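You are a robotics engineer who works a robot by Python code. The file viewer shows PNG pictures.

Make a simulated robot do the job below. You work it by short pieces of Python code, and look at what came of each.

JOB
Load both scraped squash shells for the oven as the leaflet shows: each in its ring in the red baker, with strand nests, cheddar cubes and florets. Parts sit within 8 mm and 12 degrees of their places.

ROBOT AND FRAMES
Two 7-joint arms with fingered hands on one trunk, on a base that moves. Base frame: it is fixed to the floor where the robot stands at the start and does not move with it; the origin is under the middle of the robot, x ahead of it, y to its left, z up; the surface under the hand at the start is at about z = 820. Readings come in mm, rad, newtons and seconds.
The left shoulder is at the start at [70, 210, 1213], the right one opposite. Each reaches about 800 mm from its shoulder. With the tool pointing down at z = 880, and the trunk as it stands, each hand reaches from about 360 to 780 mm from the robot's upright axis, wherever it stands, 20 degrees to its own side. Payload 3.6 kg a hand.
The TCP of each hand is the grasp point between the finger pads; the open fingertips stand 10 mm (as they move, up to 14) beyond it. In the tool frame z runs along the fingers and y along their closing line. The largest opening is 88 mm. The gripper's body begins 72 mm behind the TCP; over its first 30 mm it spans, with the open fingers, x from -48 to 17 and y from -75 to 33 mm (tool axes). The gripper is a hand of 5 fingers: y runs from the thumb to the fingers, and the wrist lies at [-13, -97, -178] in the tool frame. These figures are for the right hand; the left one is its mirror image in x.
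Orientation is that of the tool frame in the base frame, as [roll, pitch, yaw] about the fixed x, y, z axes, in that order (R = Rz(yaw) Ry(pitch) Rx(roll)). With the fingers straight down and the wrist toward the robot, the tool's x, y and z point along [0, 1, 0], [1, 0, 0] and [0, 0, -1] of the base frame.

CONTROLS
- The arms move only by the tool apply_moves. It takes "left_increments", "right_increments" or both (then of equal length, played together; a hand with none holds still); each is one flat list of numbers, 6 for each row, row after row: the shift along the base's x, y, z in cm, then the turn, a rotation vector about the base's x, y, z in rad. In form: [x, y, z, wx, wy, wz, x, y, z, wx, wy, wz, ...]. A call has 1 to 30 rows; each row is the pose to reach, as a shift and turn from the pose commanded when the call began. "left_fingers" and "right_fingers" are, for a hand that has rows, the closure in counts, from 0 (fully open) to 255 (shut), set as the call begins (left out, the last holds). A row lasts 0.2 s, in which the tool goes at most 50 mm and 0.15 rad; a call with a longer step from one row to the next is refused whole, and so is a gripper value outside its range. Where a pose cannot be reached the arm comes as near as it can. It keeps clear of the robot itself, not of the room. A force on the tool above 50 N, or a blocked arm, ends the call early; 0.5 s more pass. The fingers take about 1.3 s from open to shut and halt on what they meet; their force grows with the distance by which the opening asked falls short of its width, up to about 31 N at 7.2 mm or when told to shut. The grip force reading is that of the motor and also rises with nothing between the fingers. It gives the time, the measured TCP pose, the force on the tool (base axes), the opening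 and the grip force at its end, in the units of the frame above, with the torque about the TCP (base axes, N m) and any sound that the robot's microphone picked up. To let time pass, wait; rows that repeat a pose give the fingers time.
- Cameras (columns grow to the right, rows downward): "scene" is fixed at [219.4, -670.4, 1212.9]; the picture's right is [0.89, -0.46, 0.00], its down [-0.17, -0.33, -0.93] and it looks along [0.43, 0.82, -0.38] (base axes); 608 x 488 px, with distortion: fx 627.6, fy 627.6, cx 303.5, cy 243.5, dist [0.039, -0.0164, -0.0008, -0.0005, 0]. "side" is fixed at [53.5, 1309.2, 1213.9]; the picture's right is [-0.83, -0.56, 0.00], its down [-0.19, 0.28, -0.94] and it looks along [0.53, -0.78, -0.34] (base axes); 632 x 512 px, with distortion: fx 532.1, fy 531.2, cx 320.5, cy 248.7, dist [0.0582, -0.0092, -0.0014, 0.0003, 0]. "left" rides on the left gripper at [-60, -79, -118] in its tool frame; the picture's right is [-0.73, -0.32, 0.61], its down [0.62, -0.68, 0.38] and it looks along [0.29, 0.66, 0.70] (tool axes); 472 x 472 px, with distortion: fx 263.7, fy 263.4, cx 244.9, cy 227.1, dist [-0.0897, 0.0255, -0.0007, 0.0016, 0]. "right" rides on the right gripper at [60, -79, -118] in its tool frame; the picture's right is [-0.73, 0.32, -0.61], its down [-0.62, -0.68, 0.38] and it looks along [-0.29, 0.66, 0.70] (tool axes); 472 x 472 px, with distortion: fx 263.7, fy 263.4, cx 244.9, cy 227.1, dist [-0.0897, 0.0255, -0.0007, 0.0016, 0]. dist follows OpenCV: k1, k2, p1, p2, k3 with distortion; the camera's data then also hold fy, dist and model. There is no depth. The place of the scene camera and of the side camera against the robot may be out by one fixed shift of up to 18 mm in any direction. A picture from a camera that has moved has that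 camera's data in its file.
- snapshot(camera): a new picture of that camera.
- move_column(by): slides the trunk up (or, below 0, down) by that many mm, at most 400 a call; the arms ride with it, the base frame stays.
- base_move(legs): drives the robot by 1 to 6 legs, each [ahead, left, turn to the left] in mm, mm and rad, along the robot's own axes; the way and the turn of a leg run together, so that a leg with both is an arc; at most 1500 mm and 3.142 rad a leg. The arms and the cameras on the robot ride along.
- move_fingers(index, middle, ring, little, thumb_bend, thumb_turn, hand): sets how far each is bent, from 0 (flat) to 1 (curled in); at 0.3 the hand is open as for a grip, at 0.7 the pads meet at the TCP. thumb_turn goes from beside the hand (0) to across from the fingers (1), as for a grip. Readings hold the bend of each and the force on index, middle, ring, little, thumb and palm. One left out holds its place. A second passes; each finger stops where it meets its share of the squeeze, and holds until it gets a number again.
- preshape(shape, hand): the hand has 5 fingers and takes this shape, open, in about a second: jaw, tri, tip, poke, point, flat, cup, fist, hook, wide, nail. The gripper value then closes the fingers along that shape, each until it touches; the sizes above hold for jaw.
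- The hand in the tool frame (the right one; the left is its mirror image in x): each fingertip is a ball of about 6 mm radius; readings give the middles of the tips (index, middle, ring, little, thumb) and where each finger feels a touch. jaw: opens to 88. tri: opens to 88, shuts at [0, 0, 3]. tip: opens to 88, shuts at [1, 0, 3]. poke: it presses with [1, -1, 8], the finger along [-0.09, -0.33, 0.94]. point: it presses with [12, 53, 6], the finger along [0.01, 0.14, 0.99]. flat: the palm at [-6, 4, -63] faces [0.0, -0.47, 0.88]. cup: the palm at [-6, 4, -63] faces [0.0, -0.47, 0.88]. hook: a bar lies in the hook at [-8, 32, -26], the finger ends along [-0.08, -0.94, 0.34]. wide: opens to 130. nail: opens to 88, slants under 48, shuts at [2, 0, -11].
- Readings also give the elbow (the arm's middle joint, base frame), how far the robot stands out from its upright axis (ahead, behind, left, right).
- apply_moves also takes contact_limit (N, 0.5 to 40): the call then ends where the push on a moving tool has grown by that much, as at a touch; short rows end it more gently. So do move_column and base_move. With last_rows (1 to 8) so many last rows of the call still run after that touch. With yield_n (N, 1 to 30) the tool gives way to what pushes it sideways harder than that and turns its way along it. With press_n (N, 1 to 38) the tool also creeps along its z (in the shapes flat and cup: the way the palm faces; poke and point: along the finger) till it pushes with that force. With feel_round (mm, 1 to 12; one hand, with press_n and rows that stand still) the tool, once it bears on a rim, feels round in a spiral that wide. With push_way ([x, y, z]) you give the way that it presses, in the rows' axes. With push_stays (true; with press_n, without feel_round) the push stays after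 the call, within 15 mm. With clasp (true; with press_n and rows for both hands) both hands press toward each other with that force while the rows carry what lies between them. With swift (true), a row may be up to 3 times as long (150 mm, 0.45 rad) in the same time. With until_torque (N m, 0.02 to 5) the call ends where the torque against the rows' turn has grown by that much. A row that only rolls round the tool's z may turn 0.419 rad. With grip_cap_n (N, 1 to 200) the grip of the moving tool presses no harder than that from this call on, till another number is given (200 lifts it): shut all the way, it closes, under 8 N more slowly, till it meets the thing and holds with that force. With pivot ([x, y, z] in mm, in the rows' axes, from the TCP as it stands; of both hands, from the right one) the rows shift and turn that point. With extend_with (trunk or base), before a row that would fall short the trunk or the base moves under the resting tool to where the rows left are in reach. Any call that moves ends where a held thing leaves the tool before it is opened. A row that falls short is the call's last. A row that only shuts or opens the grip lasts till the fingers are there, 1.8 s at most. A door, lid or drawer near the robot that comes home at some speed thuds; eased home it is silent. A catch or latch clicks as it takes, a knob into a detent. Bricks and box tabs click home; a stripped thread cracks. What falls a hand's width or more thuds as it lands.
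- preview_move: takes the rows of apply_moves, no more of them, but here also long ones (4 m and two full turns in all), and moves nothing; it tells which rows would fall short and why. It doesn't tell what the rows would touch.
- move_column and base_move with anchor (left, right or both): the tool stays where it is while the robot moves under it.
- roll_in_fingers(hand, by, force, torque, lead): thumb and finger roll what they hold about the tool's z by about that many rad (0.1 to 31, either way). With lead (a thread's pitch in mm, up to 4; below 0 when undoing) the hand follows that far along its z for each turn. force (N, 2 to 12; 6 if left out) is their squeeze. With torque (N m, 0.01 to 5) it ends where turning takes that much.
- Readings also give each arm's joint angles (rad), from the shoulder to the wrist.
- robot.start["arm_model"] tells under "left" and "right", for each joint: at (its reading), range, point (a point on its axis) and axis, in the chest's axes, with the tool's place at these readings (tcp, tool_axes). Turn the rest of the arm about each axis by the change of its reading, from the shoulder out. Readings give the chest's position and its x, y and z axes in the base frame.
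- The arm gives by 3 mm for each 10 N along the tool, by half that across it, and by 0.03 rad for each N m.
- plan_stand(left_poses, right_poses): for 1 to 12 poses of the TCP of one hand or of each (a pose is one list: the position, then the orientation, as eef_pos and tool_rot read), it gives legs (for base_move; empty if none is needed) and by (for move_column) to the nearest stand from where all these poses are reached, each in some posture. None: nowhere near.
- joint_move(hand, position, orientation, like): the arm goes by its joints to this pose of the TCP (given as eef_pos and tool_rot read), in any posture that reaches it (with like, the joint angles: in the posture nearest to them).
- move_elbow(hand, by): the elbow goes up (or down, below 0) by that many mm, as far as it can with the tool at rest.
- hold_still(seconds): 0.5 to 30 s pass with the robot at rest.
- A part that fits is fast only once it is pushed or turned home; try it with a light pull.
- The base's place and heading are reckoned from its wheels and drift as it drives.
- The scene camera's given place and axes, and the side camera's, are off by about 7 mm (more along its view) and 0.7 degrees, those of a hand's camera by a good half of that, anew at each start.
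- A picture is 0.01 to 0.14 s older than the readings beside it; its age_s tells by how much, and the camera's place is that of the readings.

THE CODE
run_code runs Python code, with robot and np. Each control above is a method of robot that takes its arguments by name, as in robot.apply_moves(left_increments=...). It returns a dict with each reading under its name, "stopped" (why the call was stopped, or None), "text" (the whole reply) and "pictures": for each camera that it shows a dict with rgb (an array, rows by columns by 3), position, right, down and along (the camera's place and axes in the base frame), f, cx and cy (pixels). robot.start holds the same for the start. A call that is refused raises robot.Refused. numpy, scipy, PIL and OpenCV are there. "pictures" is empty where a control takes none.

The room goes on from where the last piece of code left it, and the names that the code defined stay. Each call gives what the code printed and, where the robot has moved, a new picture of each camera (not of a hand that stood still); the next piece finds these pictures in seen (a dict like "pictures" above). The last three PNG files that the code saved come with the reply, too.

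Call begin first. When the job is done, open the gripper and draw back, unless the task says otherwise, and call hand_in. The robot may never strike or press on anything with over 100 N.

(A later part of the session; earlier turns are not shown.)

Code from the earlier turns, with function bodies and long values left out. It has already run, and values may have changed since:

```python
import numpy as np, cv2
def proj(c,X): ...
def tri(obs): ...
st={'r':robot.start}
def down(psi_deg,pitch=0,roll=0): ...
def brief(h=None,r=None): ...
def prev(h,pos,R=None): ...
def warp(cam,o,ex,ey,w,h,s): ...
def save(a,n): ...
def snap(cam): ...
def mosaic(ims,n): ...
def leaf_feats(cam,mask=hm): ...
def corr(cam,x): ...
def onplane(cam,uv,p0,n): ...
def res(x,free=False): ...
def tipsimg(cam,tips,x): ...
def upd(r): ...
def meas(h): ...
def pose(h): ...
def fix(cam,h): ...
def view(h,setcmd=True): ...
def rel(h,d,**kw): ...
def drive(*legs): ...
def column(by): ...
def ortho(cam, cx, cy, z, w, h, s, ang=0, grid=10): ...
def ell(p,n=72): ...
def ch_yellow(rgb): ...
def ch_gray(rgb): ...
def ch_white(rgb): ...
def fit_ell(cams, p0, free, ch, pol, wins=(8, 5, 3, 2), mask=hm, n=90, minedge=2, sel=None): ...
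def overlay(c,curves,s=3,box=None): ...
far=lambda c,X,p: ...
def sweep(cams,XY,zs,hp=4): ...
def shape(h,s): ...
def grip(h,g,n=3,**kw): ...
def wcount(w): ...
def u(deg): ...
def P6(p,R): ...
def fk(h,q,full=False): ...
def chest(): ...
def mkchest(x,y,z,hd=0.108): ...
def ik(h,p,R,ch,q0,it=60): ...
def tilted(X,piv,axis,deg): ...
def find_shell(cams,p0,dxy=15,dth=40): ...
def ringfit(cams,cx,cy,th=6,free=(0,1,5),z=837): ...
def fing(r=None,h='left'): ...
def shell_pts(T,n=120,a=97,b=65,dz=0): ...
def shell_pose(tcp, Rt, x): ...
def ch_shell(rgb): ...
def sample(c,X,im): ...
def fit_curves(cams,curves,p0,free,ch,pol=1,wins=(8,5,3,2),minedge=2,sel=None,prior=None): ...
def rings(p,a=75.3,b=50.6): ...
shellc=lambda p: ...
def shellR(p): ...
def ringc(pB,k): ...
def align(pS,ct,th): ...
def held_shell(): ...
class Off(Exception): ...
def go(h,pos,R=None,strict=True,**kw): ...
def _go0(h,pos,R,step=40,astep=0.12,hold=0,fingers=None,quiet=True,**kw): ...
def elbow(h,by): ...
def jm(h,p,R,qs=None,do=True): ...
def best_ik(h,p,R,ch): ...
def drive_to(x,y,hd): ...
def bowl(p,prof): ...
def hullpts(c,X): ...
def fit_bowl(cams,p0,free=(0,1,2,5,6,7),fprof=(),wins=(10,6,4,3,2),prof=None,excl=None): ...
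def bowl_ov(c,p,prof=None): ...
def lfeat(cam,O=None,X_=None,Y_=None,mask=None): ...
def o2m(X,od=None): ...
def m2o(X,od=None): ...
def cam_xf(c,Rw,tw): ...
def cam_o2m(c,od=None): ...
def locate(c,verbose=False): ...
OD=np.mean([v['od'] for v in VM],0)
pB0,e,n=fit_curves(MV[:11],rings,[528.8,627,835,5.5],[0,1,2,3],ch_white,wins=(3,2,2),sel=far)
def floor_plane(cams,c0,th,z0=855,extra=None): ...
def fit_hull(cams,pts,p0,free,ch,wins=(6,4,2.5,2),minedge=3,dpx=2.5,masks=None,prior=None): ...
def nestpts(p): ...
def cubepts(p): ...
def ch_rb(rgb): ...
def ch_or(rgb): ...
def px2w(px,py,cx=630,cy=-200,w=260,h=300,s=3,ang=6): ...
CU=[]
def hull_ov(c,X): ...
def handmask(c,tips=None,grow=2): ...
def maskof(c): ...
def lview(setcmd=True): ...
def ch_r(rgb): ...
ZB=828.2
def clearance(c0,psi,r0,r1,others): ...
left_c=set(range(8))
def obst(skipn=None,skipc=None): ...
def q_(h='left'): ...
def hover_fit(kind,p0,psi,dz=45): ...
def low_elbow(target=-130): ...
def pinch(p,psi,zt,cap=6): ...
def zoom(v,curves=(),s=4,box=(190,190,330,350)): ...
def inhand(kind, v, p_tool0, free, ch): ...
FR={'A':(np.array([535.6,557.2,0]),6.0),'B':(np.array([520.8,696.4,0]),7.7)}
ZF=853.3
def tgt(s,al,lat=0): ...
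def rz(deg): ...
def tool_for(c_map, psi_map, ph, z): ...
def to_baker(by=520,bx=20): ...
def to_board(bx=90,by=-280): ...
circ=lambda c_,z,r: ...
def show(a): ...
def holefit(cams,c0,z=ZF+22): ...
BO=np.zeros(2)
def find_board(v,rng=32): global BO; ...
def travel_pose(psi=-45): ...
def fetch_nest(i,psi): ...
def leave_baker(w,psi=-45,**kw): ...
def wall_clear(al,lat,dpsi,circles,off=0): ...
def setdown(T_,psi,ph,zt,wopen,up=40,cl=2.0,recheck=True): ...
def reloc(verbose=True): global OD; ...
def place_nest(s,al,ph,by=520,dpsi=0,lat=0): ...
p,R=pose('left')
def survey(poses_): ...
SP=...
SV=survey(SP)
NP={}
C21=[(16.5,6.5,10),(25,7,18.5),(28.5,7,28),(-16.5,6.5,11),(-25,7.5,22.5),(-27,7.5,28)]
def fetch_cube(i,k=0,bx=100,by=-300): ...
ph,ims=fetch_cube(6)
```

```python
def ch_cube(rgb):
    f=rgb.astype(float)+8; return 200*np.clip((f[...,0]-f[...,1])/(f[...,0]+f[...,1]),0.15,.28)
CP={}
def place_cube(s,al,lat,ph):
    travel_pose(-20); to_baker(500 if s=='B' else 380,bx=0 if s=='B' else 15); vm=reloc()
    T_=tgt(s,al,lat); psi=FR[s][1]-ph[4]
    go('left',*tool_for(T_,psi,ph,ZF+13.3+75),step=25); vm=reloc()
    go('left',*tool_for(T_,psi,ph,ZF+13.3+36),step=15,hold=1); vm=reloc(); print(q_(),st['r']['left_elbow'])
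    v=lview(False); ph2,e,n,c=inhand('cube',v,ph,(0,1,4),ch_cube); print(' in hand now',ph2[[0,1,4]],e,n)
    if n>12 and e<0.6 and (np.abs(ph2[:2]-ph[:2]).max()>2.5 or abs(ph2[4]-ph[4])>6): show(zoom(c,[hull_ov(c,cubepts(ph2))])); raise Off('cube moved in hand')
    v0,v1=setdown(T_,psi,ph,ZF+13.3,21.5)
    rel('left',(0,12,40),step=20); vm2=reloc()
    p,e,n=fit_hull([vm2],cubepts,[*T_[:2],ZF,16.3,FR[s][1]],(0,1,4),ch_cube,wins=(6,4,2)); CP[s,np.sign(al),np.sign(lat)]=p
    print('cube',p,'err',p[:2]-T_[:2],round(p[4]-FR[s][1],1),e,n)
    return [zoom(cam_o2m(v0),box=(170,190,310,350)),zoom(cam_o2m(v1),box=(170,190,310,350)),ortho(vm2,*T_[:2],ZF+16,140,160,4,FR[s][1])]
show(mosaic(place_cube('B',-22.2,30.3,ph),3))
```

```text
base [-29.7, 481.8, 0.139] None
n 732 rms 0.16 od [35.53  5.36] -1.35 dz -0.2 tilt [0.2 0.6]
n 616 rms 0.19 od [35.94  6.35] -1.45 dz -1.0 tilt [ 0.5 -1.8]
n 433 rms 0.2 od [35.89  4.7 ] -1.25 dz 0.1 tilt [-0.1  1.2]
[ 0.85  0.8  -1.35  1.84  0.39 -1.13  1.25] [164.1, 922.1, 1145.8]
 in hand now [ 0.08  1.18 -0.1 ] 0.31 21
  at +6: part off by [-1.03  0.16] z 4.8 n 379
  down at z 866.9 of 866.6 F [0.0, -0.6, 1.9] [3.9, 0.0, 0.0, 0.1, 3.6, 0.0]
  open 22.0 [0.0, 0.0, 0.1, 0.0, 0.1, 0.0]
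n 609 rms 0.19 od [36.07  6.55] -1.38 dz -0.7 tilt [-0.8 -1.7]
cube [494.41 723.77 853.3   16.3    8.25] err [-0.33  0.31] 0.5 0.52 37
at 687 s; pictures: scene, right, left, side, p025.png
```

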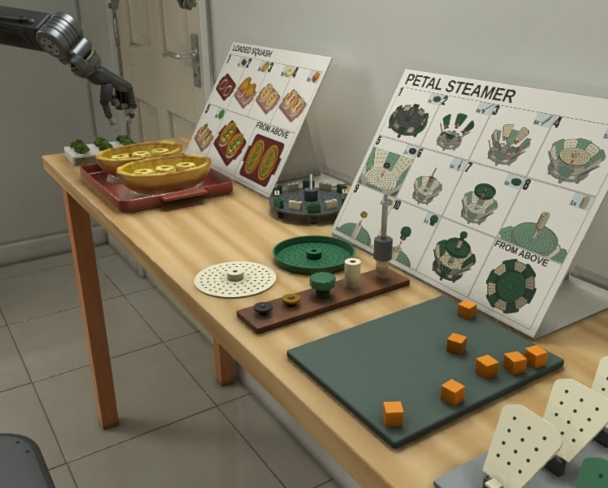

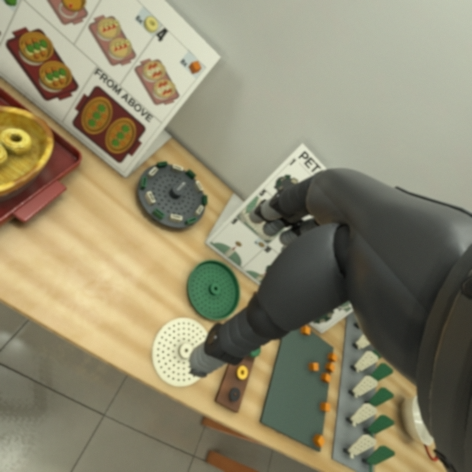

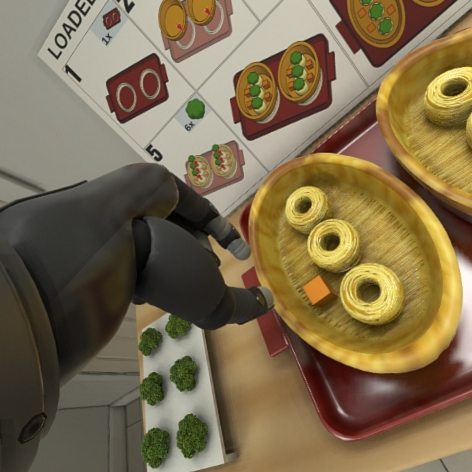

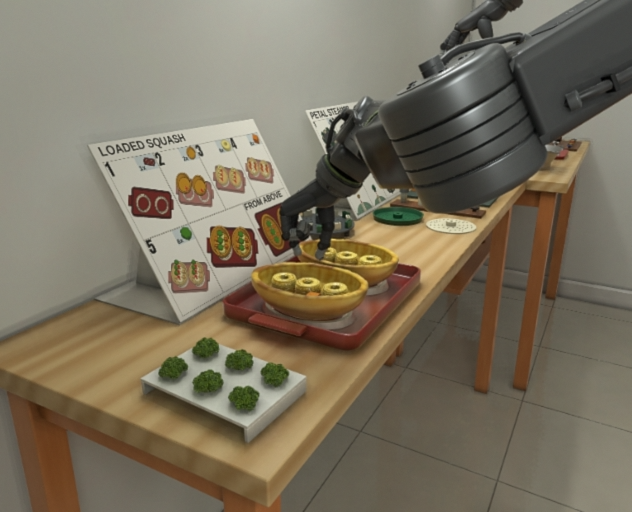

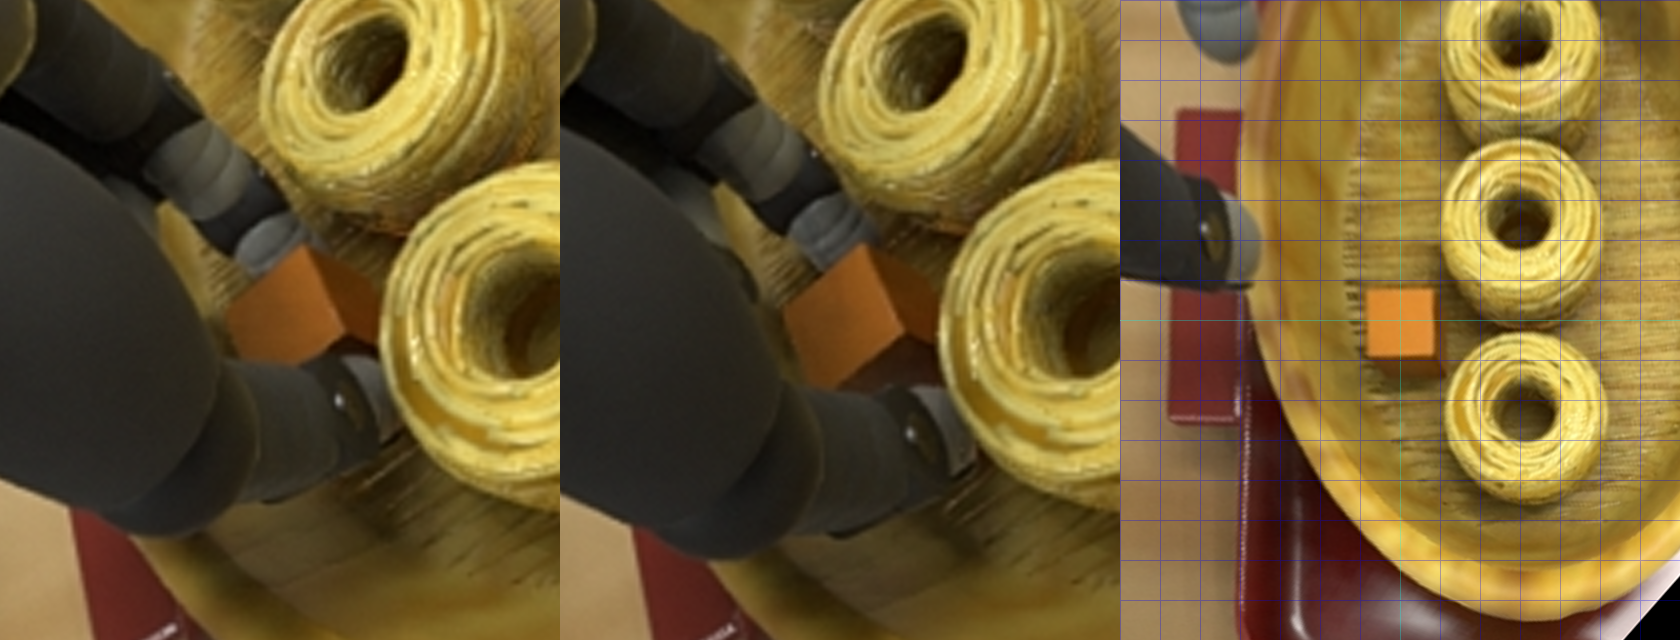

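```python
ph,ims=fetch_cube(5,bx=70,by=-320); show(mosaic(ims,3))
show(mosaic(place_cube('B',22.2,30.3,ph),3))
```

```text
base [66.6, -357.6, 0.165] None
board shift -2.0 6.0 score 29.5
 first [ 585.44 -269.34  828.2    16.4    15.94] 0.29 39
 cube [ 584.59 -270.59  828.2    16.4    16.66] 0.25 38 [ 1.11  0.29 -1.74  1.52  0.45 -1.26  1.68]
w 10.0 F [8.0, 0.1, 0.0, 0.1, 5.0, 0.0] tips [-0.5, 11.4, 3.1] [-0.6, -13.7, 3.9]
w 9.9 F [4.6, 0.1, 0.1, 0.0, 4.6, 0.1] tips [-0.5, 11.4, 3.1] [-0.6, -13.7, 3.9]
 in hand [  0.38  -1.26 -13.3   16.4   -2.14   0.     0.  ] 0.21 25
base [-38.5, 483.3, 0.151] None
n 676 rms 0.17 od [ 37.66 -13.58] -1.73 dz 0.5 tilt [0.8 0.4]
n 608 rms 0.19 od [ 38.78 -12.59] -1.71 dz -0.7 tilt [ 0.1 -0.5]
n 435 rms 0.22 od [ 35.92 -12.45] -1.72 dz 0.8 tilt [ 0.3 -0. ]
[ 1.36  0.69 -1.97  1.63  0.58 -0.88  1.54] [216.9, 913.1, 1230.0]
 in hand now [ 0.51 -1.1  -1.94] 0.22 23
  at +6: part off by [-1.12 -1.25] z 8.0 n 319
  stop: stopped in row 6 (left hand): the force on the tool changed by as much as was asked; the c
  down at z 865.4 of 866.6 F [0.4, 0.2, 0.4] [4.9, 0.1, 0.0, 0.1, 4.8, 0.0]
  open 21.0 [0.0, 0.0, 0.0, 0.1, 0.1, 0.1]
n 622 rms 0.21 od [ 37.29 -12.26] -1.78 dz 0.5 tilt [-0.2 -0.2]
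cube [539.27 730.43 853.3   16.3    9.82] err [0.53 1.03] 2.1 0.48 38
at 727 s; pictures: scene, right, left, side, p026.png, p027.png
```

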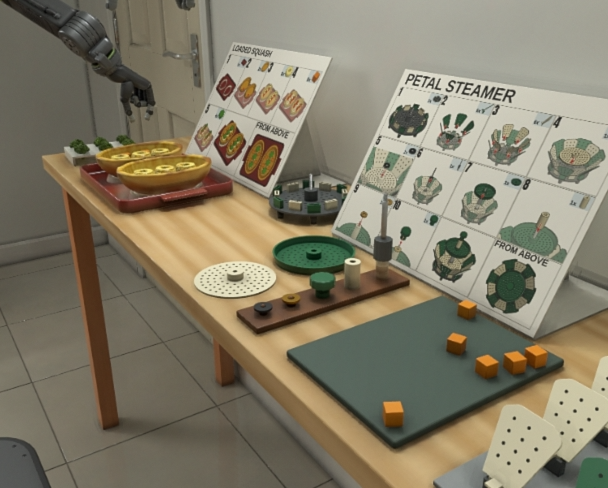

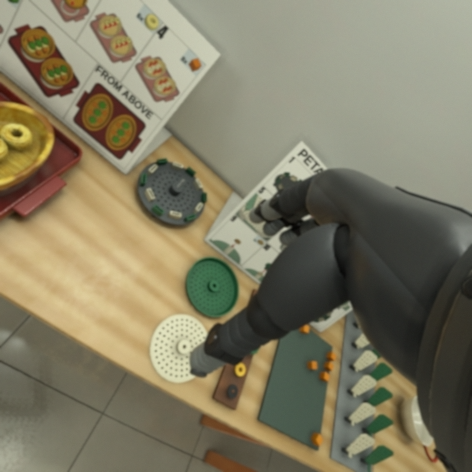

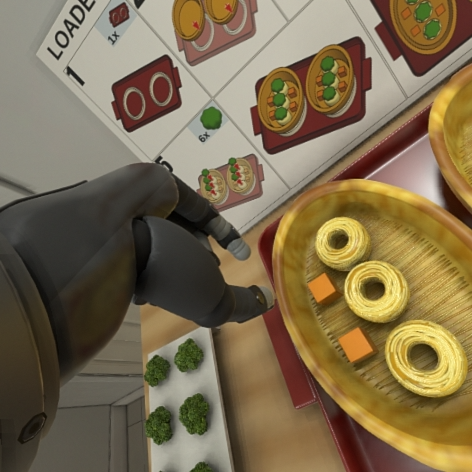

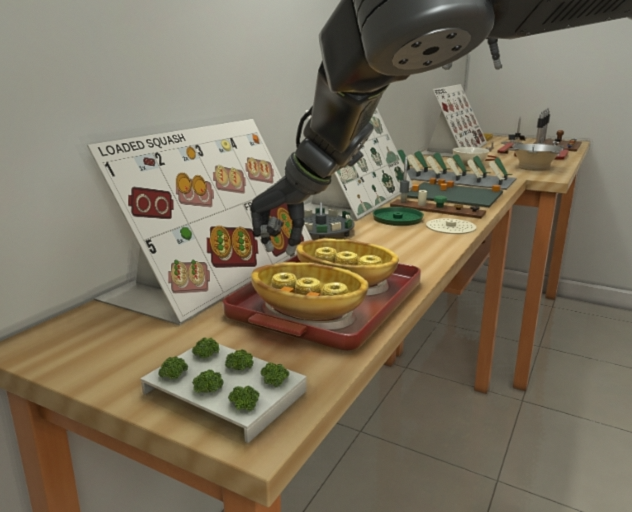

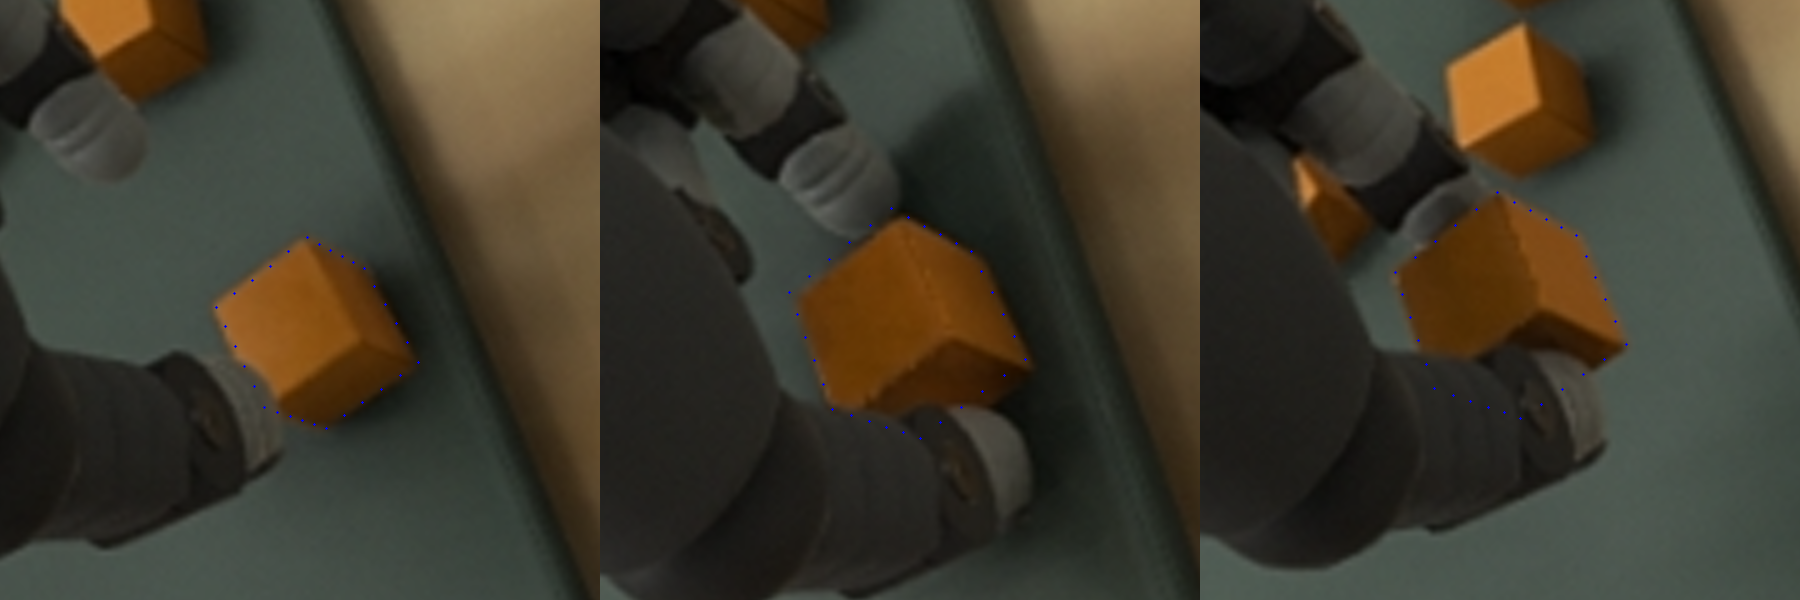

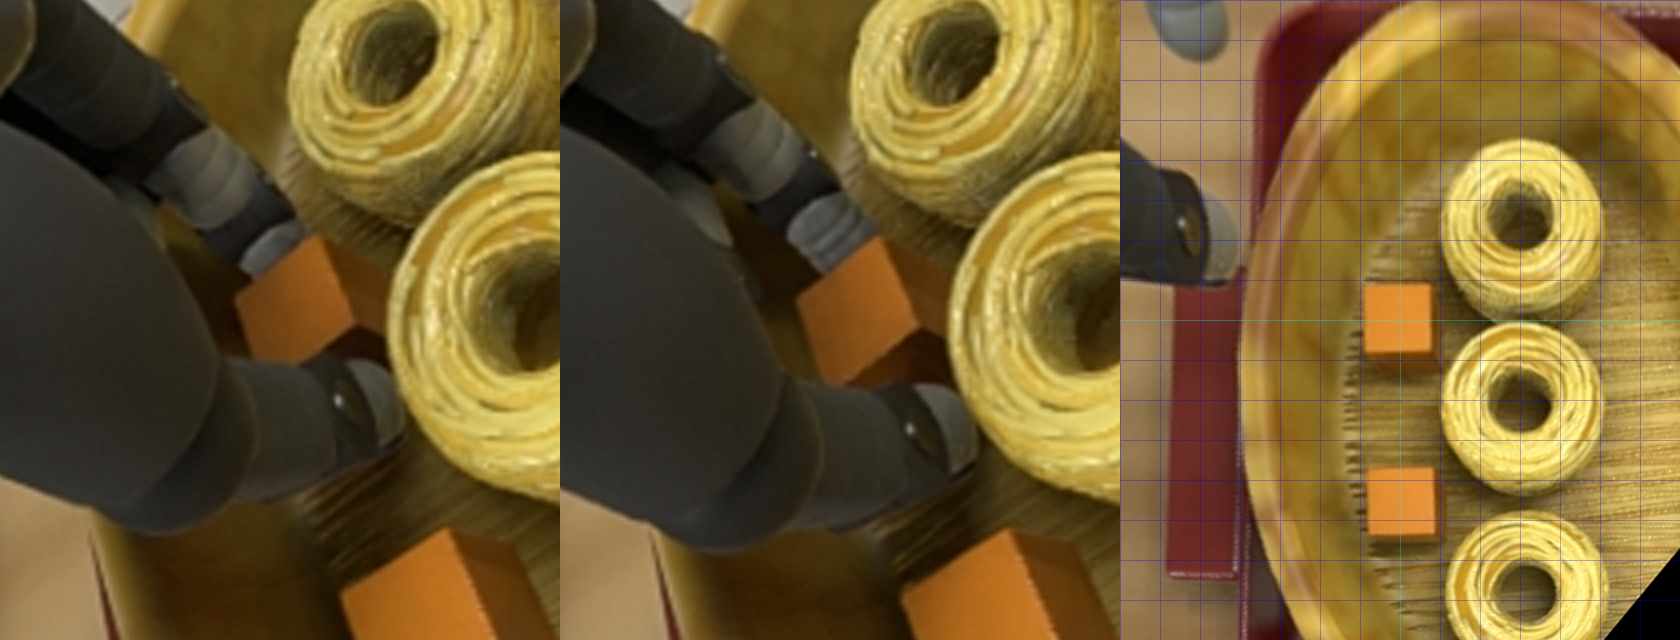

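```python
ph,ims=fetch_cube(7,bx=60,by=-310); show(mosaic(ims,3))
show(mosaic(place_cube('B',-22.2,-31.3,ph),3))
```

```text
base [63.2, -318.3, 0.161] None
elbow [333.8, 59.4, 1176.4] [ 1.12  0.5  -1.61  1.97  0.55 -1.15  1.09] None
board shift 8.0 8.0 score 19.9
 first [ 517.62 -259.38  828.2    16.4   -22.18] 0.23 39
 cube [ 516.9 -259.5  828.2   16.4  -21.4] 0.22 38 [ 0.97  0.47 -1.65  1.78  0.38 -0.98  1.08]
w 12.5 F [4.2, 0.1, 0.1, 0.1, 4.2, 0.0] tips [-1.3, 14.8, 3.1] [-0.1, -10.6, 3.3]
w 12.5 F [4.2, 0.1, 0.0, 0.0, 4.2, 0.0] tips [-1.3, 14.8, 3.1] [-0.1, -10.6, 3.3]
 in hand [  1.77  -1.85 -13.3   16.4   -0.57   0.     0.  ] 0.38 26
base [-33.5, 476.8, 0.148] None
n 652 rms 0.16 od [ 41.59 -14.8 ] -2.02 dz 0.2 tilt [1.1 0.6]
n 742 rms 0.18 od [ 41.77 -15.77] -2.02 dz -0.7 tilt [-0.5  0.7]
n 557 rms 0.19 od [ 41.7  -15.14] -2.04 dz -1.0 tilt [0.4 0.2]
[ 0.98  0.69 -1.54  1.8   0.38 -1.17  1.42] [188.4, 898.6, 1161.0]
 in hand now [ 1.08 -1.68 -2.04] 0.26 25
  at +6: part off by [ 0.98 -0.51] z 5.6 n 439
  stop: stopped in row 6 (left hand): the force on the tool changed by as much as was asked; the c
  down at z 867.2 of 866.6 F [-0.4, 0.3, 0.3] [4.5, 0.0, 0.0, 0.0, 4.5, 0.0]
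  open 20.0 [0.0, 0.0, 0.0, 0.0, 0.0, 0.1]
n 773 rms 0.18 od [ 41.69 -15.18] -2.1 dz 0.1 tilt [ 0.8 -0.4]
cube [503.   662.8  853.3   16.3    7.11] err [0.01 0.4 ] -0.6 0.43 22
at 767 s; pictures: scene, right, left, side, p028.png, p029.png
```

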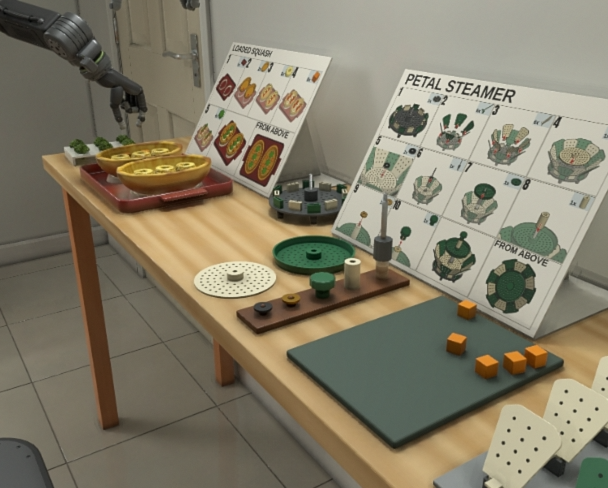

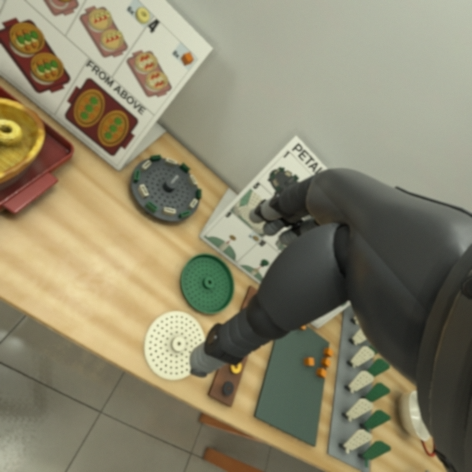

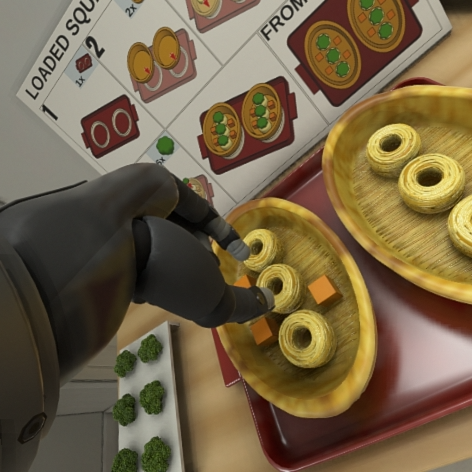

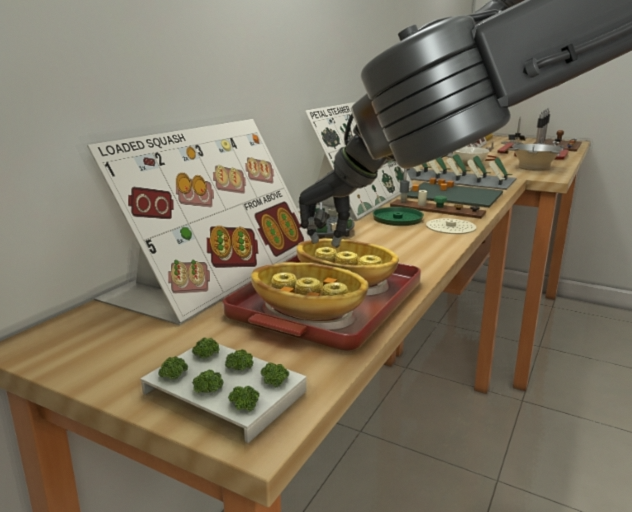

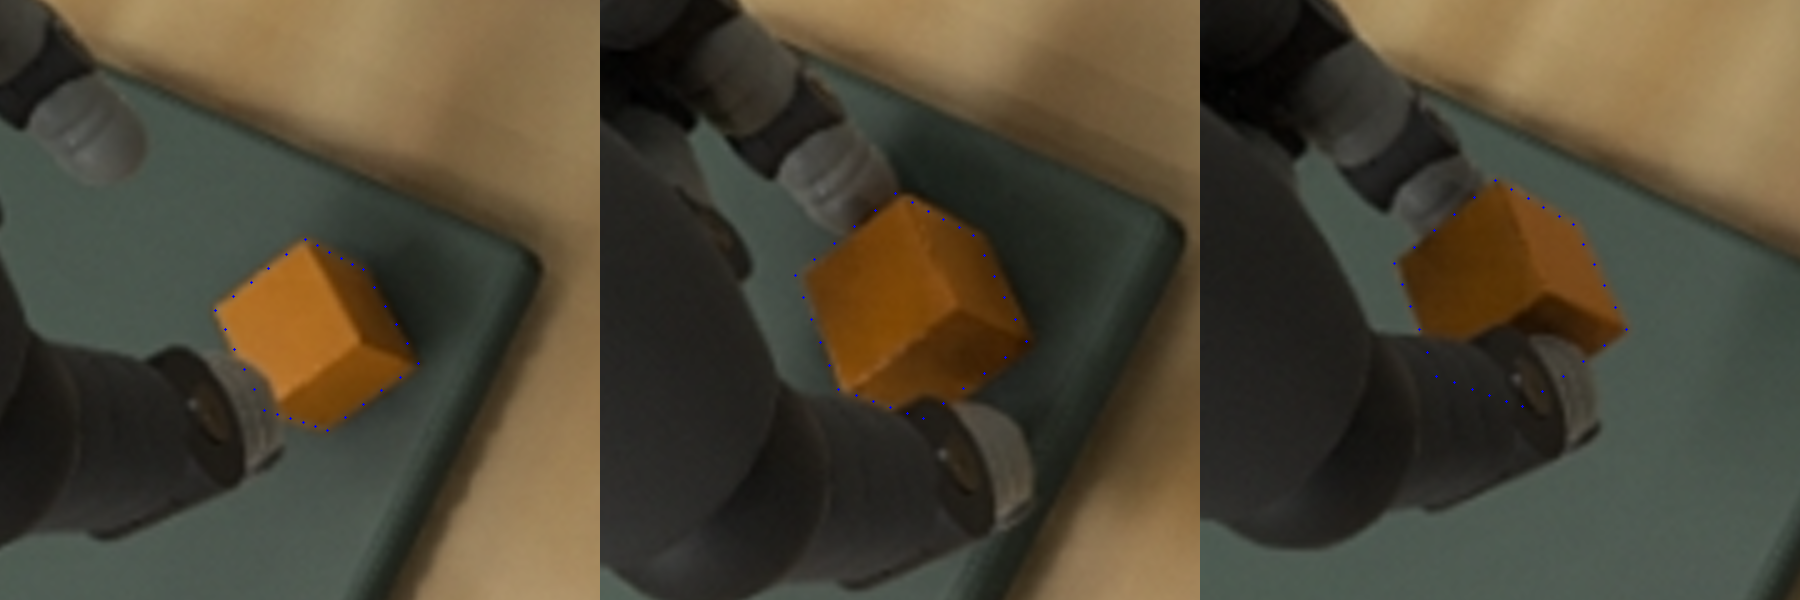

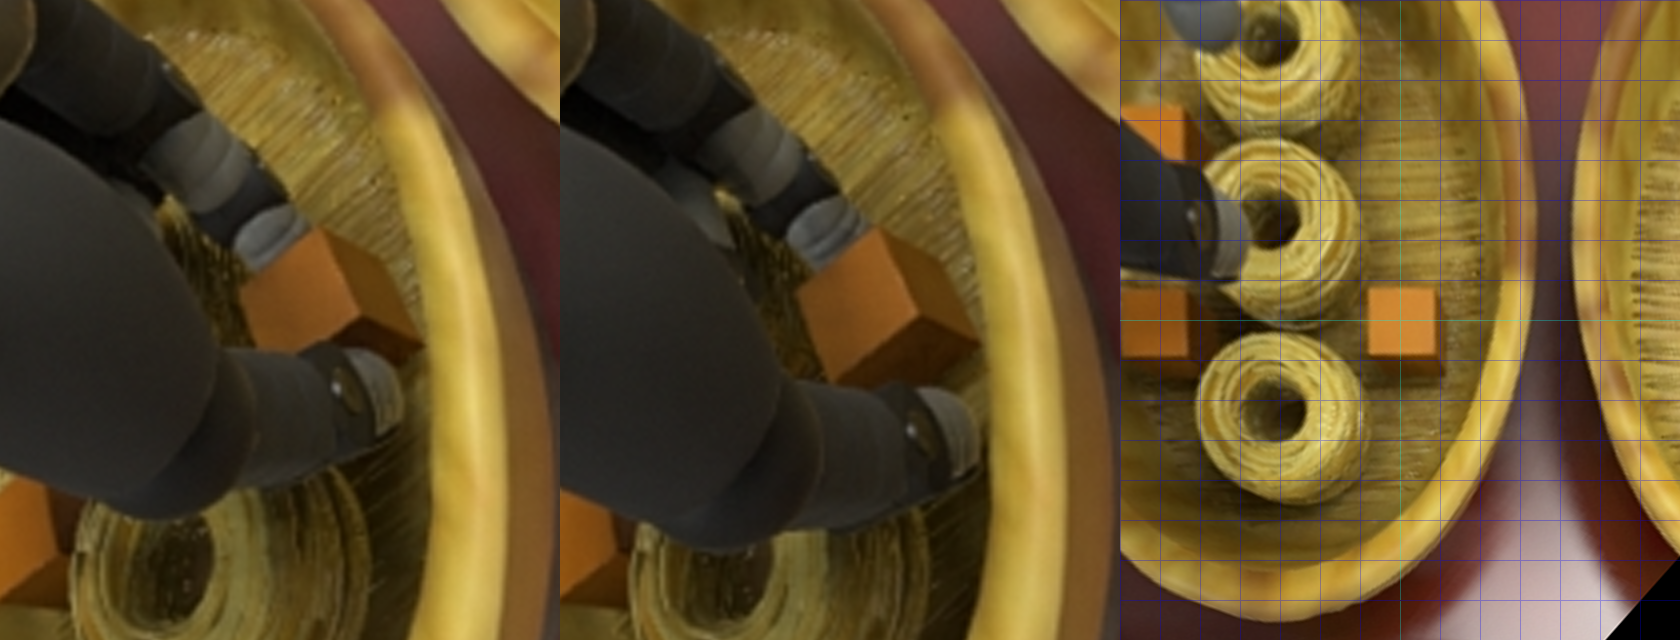

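```python
ph,ims=fetch_cube(4,k=-90,bx=120,by=-270); show(mosaic(ims,3))
show(mosaic(place_cube('B',22.2,-30.6,ph),3))
```

```text
base [109.6, -264.1, 0.169] None
elbow [390.4, 89.9, 1170.3] [ 1.1   0.4  -1.35  1.39  1.35 -0.9  -0.34] None
board shift -10.0 2.0 score 28.2
 first [ 645.45 -187.5   828.2    16.4    31.45] 0.24 39
 cube [ 645.68 -187.72  828.2    16.4    30.51] 0.19 39 [ 0.96  0.34 -1.37  1.22  1.31 -0.76 -0.46]
w 12.9 F [3.3, 0.0, 0.0, 0.0, 3.4, 0.0] tips [-0.2, 11.0, 2.4] [0.5, -15.0, 3.3]
w 13.8 F [3.6, 0.1, 0.0, 0.0, 3.6, 0.0] tips [-1.1, 11.3, 4.2] [-1.2, -14.7, 2.2]
 in hand [ -0.95  -1.43 -13.3   16.4   -1.06   0.     0.  ] 0.17 22
OFF TARGET left 7.3 0.005
left pos [592.4, -31.0, 994.7] rot [3.139, 0.002, 1.226] F [0.5, 0.4, -0.1] w 13.8 gf 3.4 ff [3.7, 0.0, 0.1, 0.1, 3.6, 0.0] q [ 0.96  0.91 -1.23  1.95  0.85 -0.99  0.56]
Traceback (most recent call last):
  File "code78", line 3, in <module>
    show(mosaic(place_cube('B',22.2,-30.6,ph),3))
                ~~~~~~~~~~^^^^^^^^^^^^^^^^^^^
  File "code75", line 6, in place_cube
    travel_pose(-20); to_baker(500 if s=='B' else 380,bx=0 if s=='B' else 15); vm=reloc()
    ~~~~~~~~~~~^^^^^
  File "code63", line 17, in travel_pose
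    go('left',np.array([bx,by,1000])+520*u(h)+150*u(h+90),down(psi),step=30)
    ~~^^^^^^^^^^^^^^^^^^^^^^^^^^^^^^^^^^^^^^^^^^^^^^^^^^^^^^^^^^^^^^^^^^^^^^
  File "code40", line 7, in go
    if strict and not r['stopped'] and 'press_n' not in kw and h not in CMD: brief(h); raise Off('fell short')
                                                                                       ^^^^^^^^^^^^^^^^^^^^^^^
Off: fell short
at 790 s; pictures: scene, right, left, side, p030.png
```

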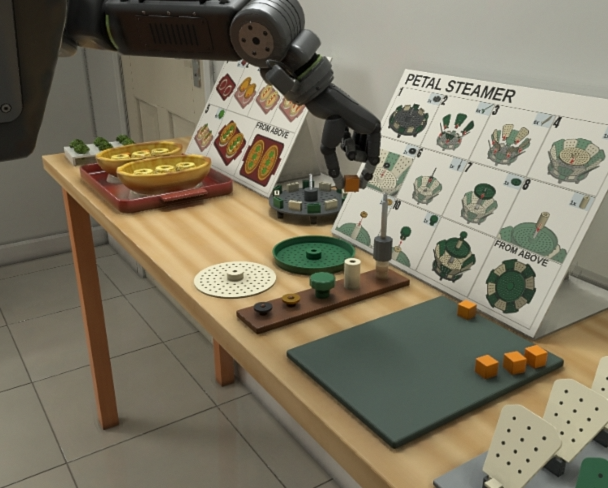

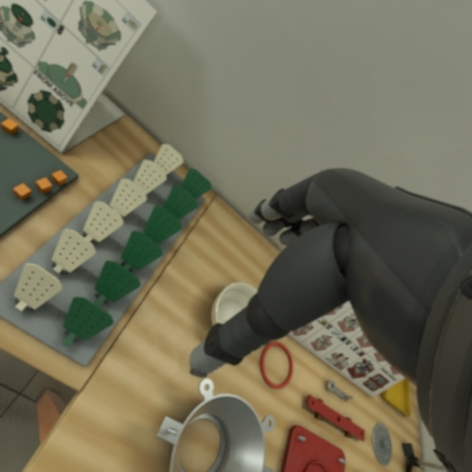

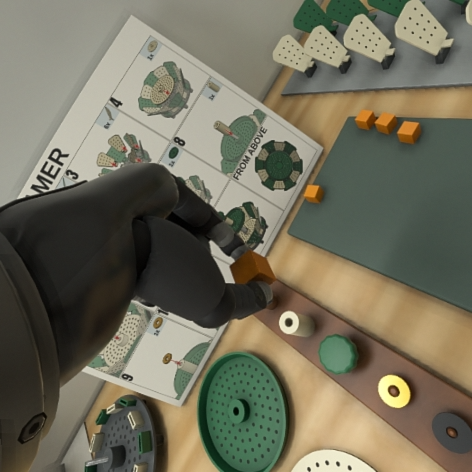

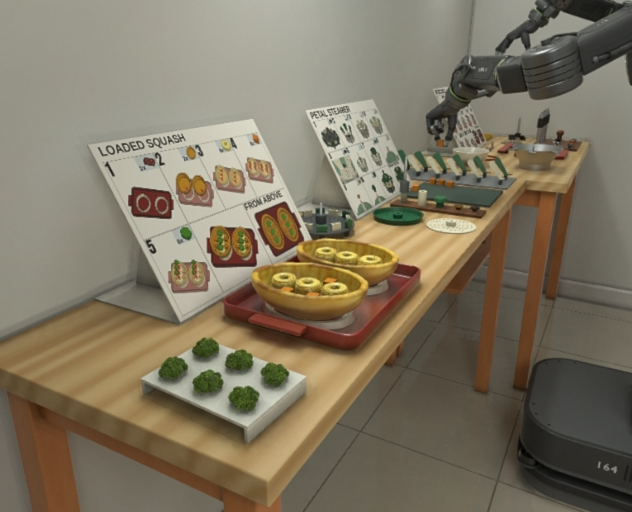

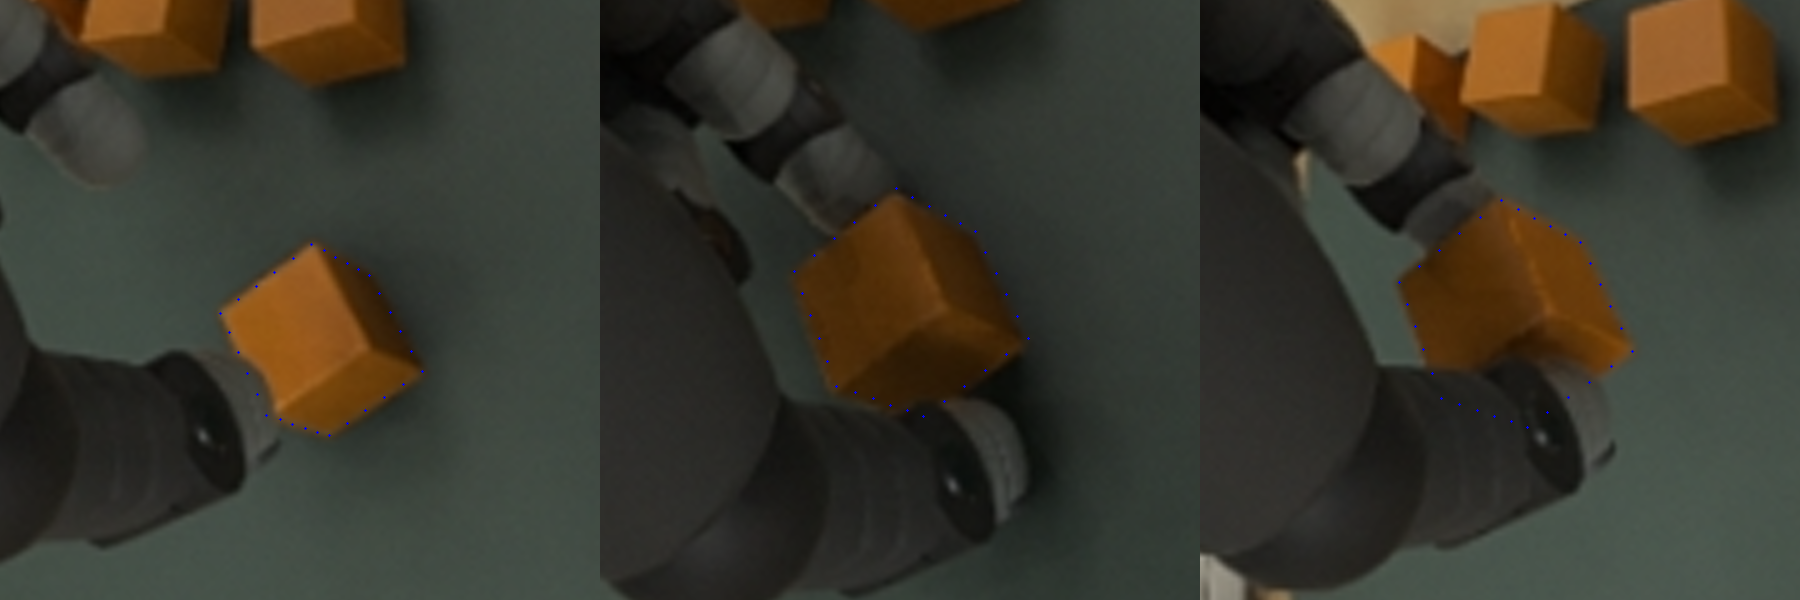

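```python
show(mosaic(place_cube('B',22.2,-30.6,ph),3))
```

```text
base [-41.5, 522.6, 0.135] None
n 732 rms 0.16 od [ 50.3  -18.51] -2.37 dz -0.1 tilt [2.1 0.4]
n 816 rms 0.2 od [ 50.37 -17.39] -2.51 dz -0.7 tilt [0.2 1.3]
n 541 rms 0.23 od [ 50.12 -17.6 ] -2.34 dz -1.3 tilt [ 1.4 -0.2]
[ 0.82  0.52 -1.26  1.64  0.33 -1.24  1.22] [196.2, 890.5, 1116.0]
 in hand now [-0.75 -1.39 -0.88] 0.21 22
  at +6: part off by [1.17 1.11] z 4.1 n 364
  down at z 866.2 of 866.6 F [-0.5, 0.5, 0.4] [3.5, 0.1, 0.0, 0.0, 3.6, 0.1]
  open 21.3 [0.0, 0.0, 0.1, 0.0, 0.0, 0.1]
n 769 rms 0.2 od [ 51.2  -18.69] -2.43 dz -0.7 tilt [0.7 0. ]
cube [545.22 669.56 853.3   16.3    8.85] err [-1.68  0.51] 1.2 0.37 39
at 808 s; pictures: scene, right, left, side, p031.png
```

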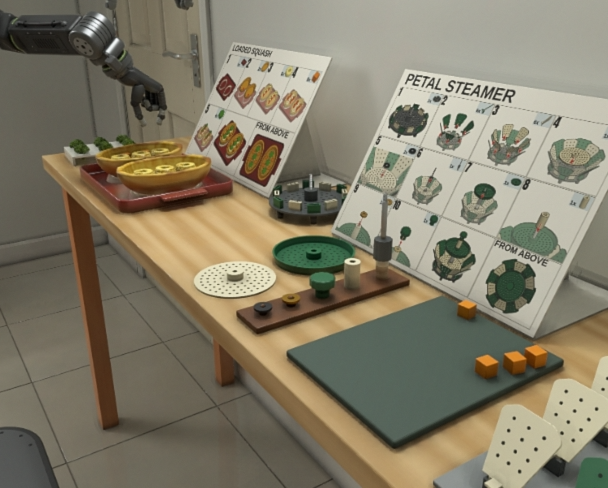

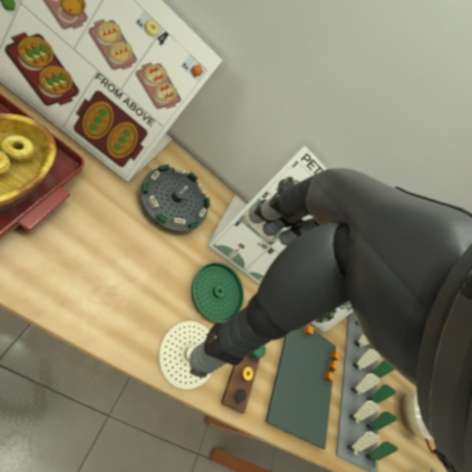

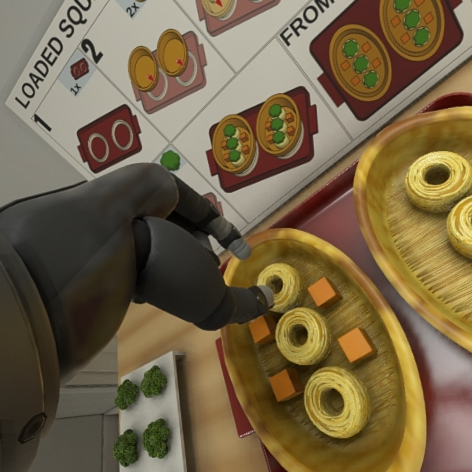

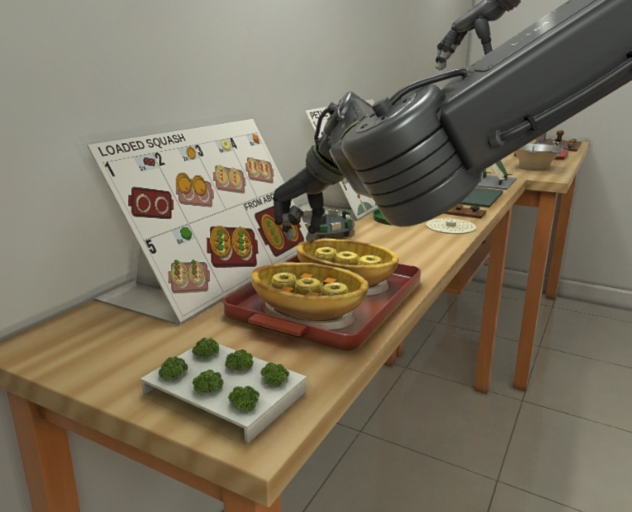

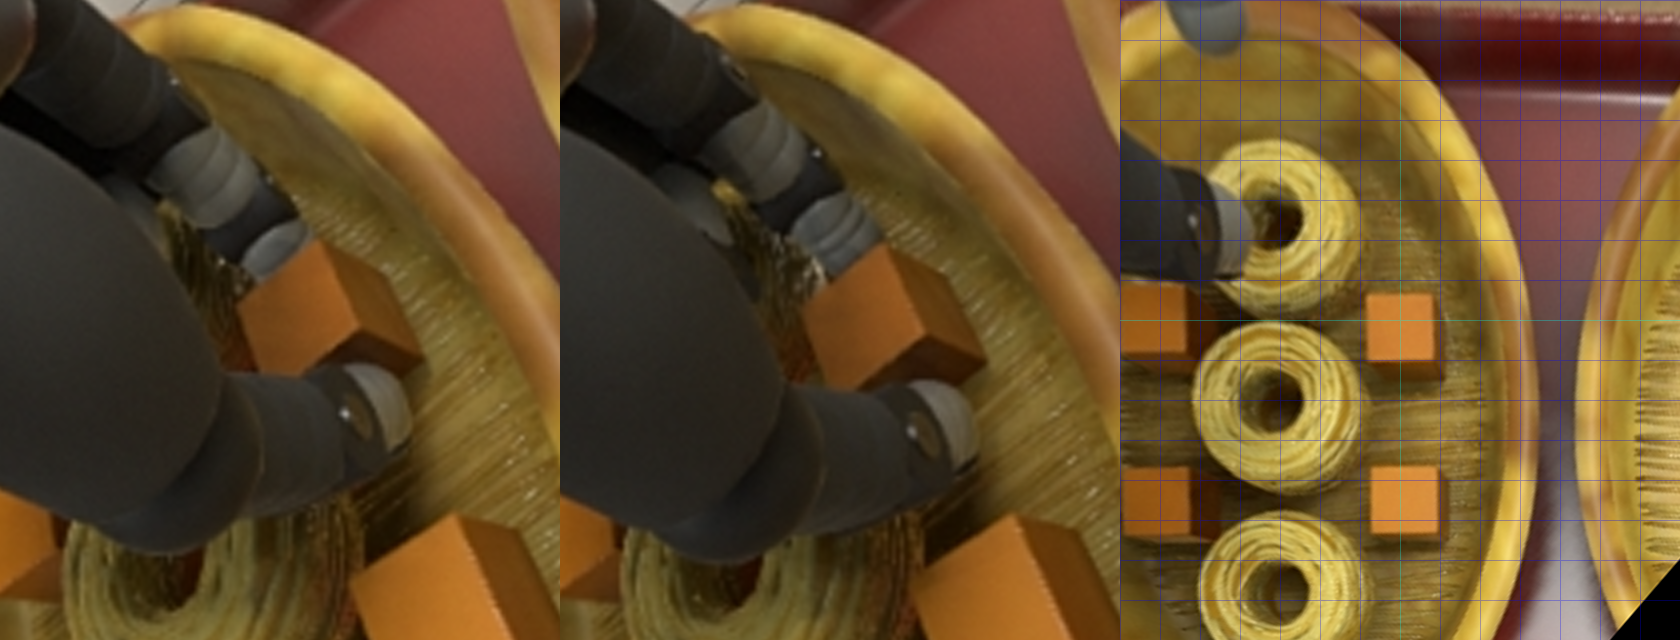

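```python
def to_board(bx=90,by=-280,hd=0.105):
    t=m2o([bx,by,0]); drive_to(t[0],t[1],hd-OD[2])
def travel_pose(psi=-45):
    bx,by,bh=st['r']['robot x, y, heading']; h=np.degrees(bh)
    go('left',np.array([bx,by,1000])+520*u(h)+150*u(h+90),down(psi),step=30,strict=False)
    if meas('left')[0][2]<985: raise Off('travel pose low')
def fetch_cube(i,k=0,**kw):
    leave_baker(27,psi=-25,**kw)
    p0=CU[i].copy(); p0[:2]+=BO; p0[4]-=np.degrees(OD[2]); psi=p0[4]+k
    go('left',(*p0[:2],965),down(np.clip(psi,-60,5)),step=30); low_elbow()
    v=lview()
    if find_board(v)<10: raise Off('board not found')
    p0[:2]=CU[i][:2]+BO
    print(prev('left',(*p0[:2],841),down(psi)).split('\n')[0])
    go('left',(*p0[:2],925),down(psi),step=25); v=lview()
    p,e,n=fit_hull([v],cubepts,[*p0[:2],ZB,16.4,p0[4]],(0,1,4),ch_or,wins=(7,5,3,2)); print(' first',p,e,n)
    psi=p[4]+k; p2=p.copy(); p2[:2]+=0.8*u(psi)[:2]
    go('left',(*p2[:2],ZB+13.3+38),down(psi),step=20,hold=1); v=lview()
    p,e,n=fit_hull([v],cubepts,p,(0,1,4),ch_or,wins=(5,3,2)); print(' cube',p,e,n,q_())
    if e>0.7 or n<20 or np.linalg.norm(p[:2]-p0[:2])>7: show(zoom(v,[hull_ov(v,cubepts(p))])); raise Off('doubtful fit')
    psi=p[4]+k; p2=p.copy(); p2[:2]+=0.8*u(psi)[:2]
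    v0,v1,v2=pinch(p2,psi,ZB+13.3,cap=4)
    w=st['r']['left_gripper_width']
    ph,e,n,c=inhand('cube',v2,[-.5,-.3,-13.3,16.4,0,0,0],(0,1,4),ch_or); print(' in hand',ph,e,n)
    ims=[zoom(v,[hull_ov(v,cubepts(p))],box=(220,220,340,340),s=5),zoom(v0,[hull_ov(v0,cubepts(p))],box=(190,210,310,330),s=5),zoom(c,[hull_ov(c,cubepts(ph))],box=(190,210,310,330),s=5)]
    if not 9<w<17: show(mosaic(ims,3)); raise Off('width')
    left_c.discard(i); go('left',(*p[:2],965),step=25,strict=False)
    return ph,ims
ph,ims=fetch_cube(2,k=-90,bx=150,by=-230,hd=-0.2); show(mosaic(ims,3))
```

```text
base [148.0, -263.6, -0.148] None
board shift 4.0 4.0 score 29.3
every row is in reach
 first [ 679.95 -241.94  828.2    16.4    -6.21] 0.48 39
 cube [ 680.79 -240.28  828.2    16.4    -4.07] 0.23 38 [ 0.93  0.56 -1.3   1.26  1.68 -0.96 -1.1 ]
w 15.0 F [3.7, 0.0, 0.0, 0.1, 3.7, 0.1] tips [-0.7, 12.4, 2.8] [-0.2, -13.8, 2.0]
w 13.9 F [3.7, 0.0, 0.1, 0.0, 3.7, 0.1] tips [-0.7, 12.4, 2.8] [0.0, -13.4, 3.3]
 in hand [ -0.66  -0.92 -13.3   16.4   -1.22   0.     0.  ] 0.21 24
at 830 s; pictures: scene, right, left, side, p032.png
```

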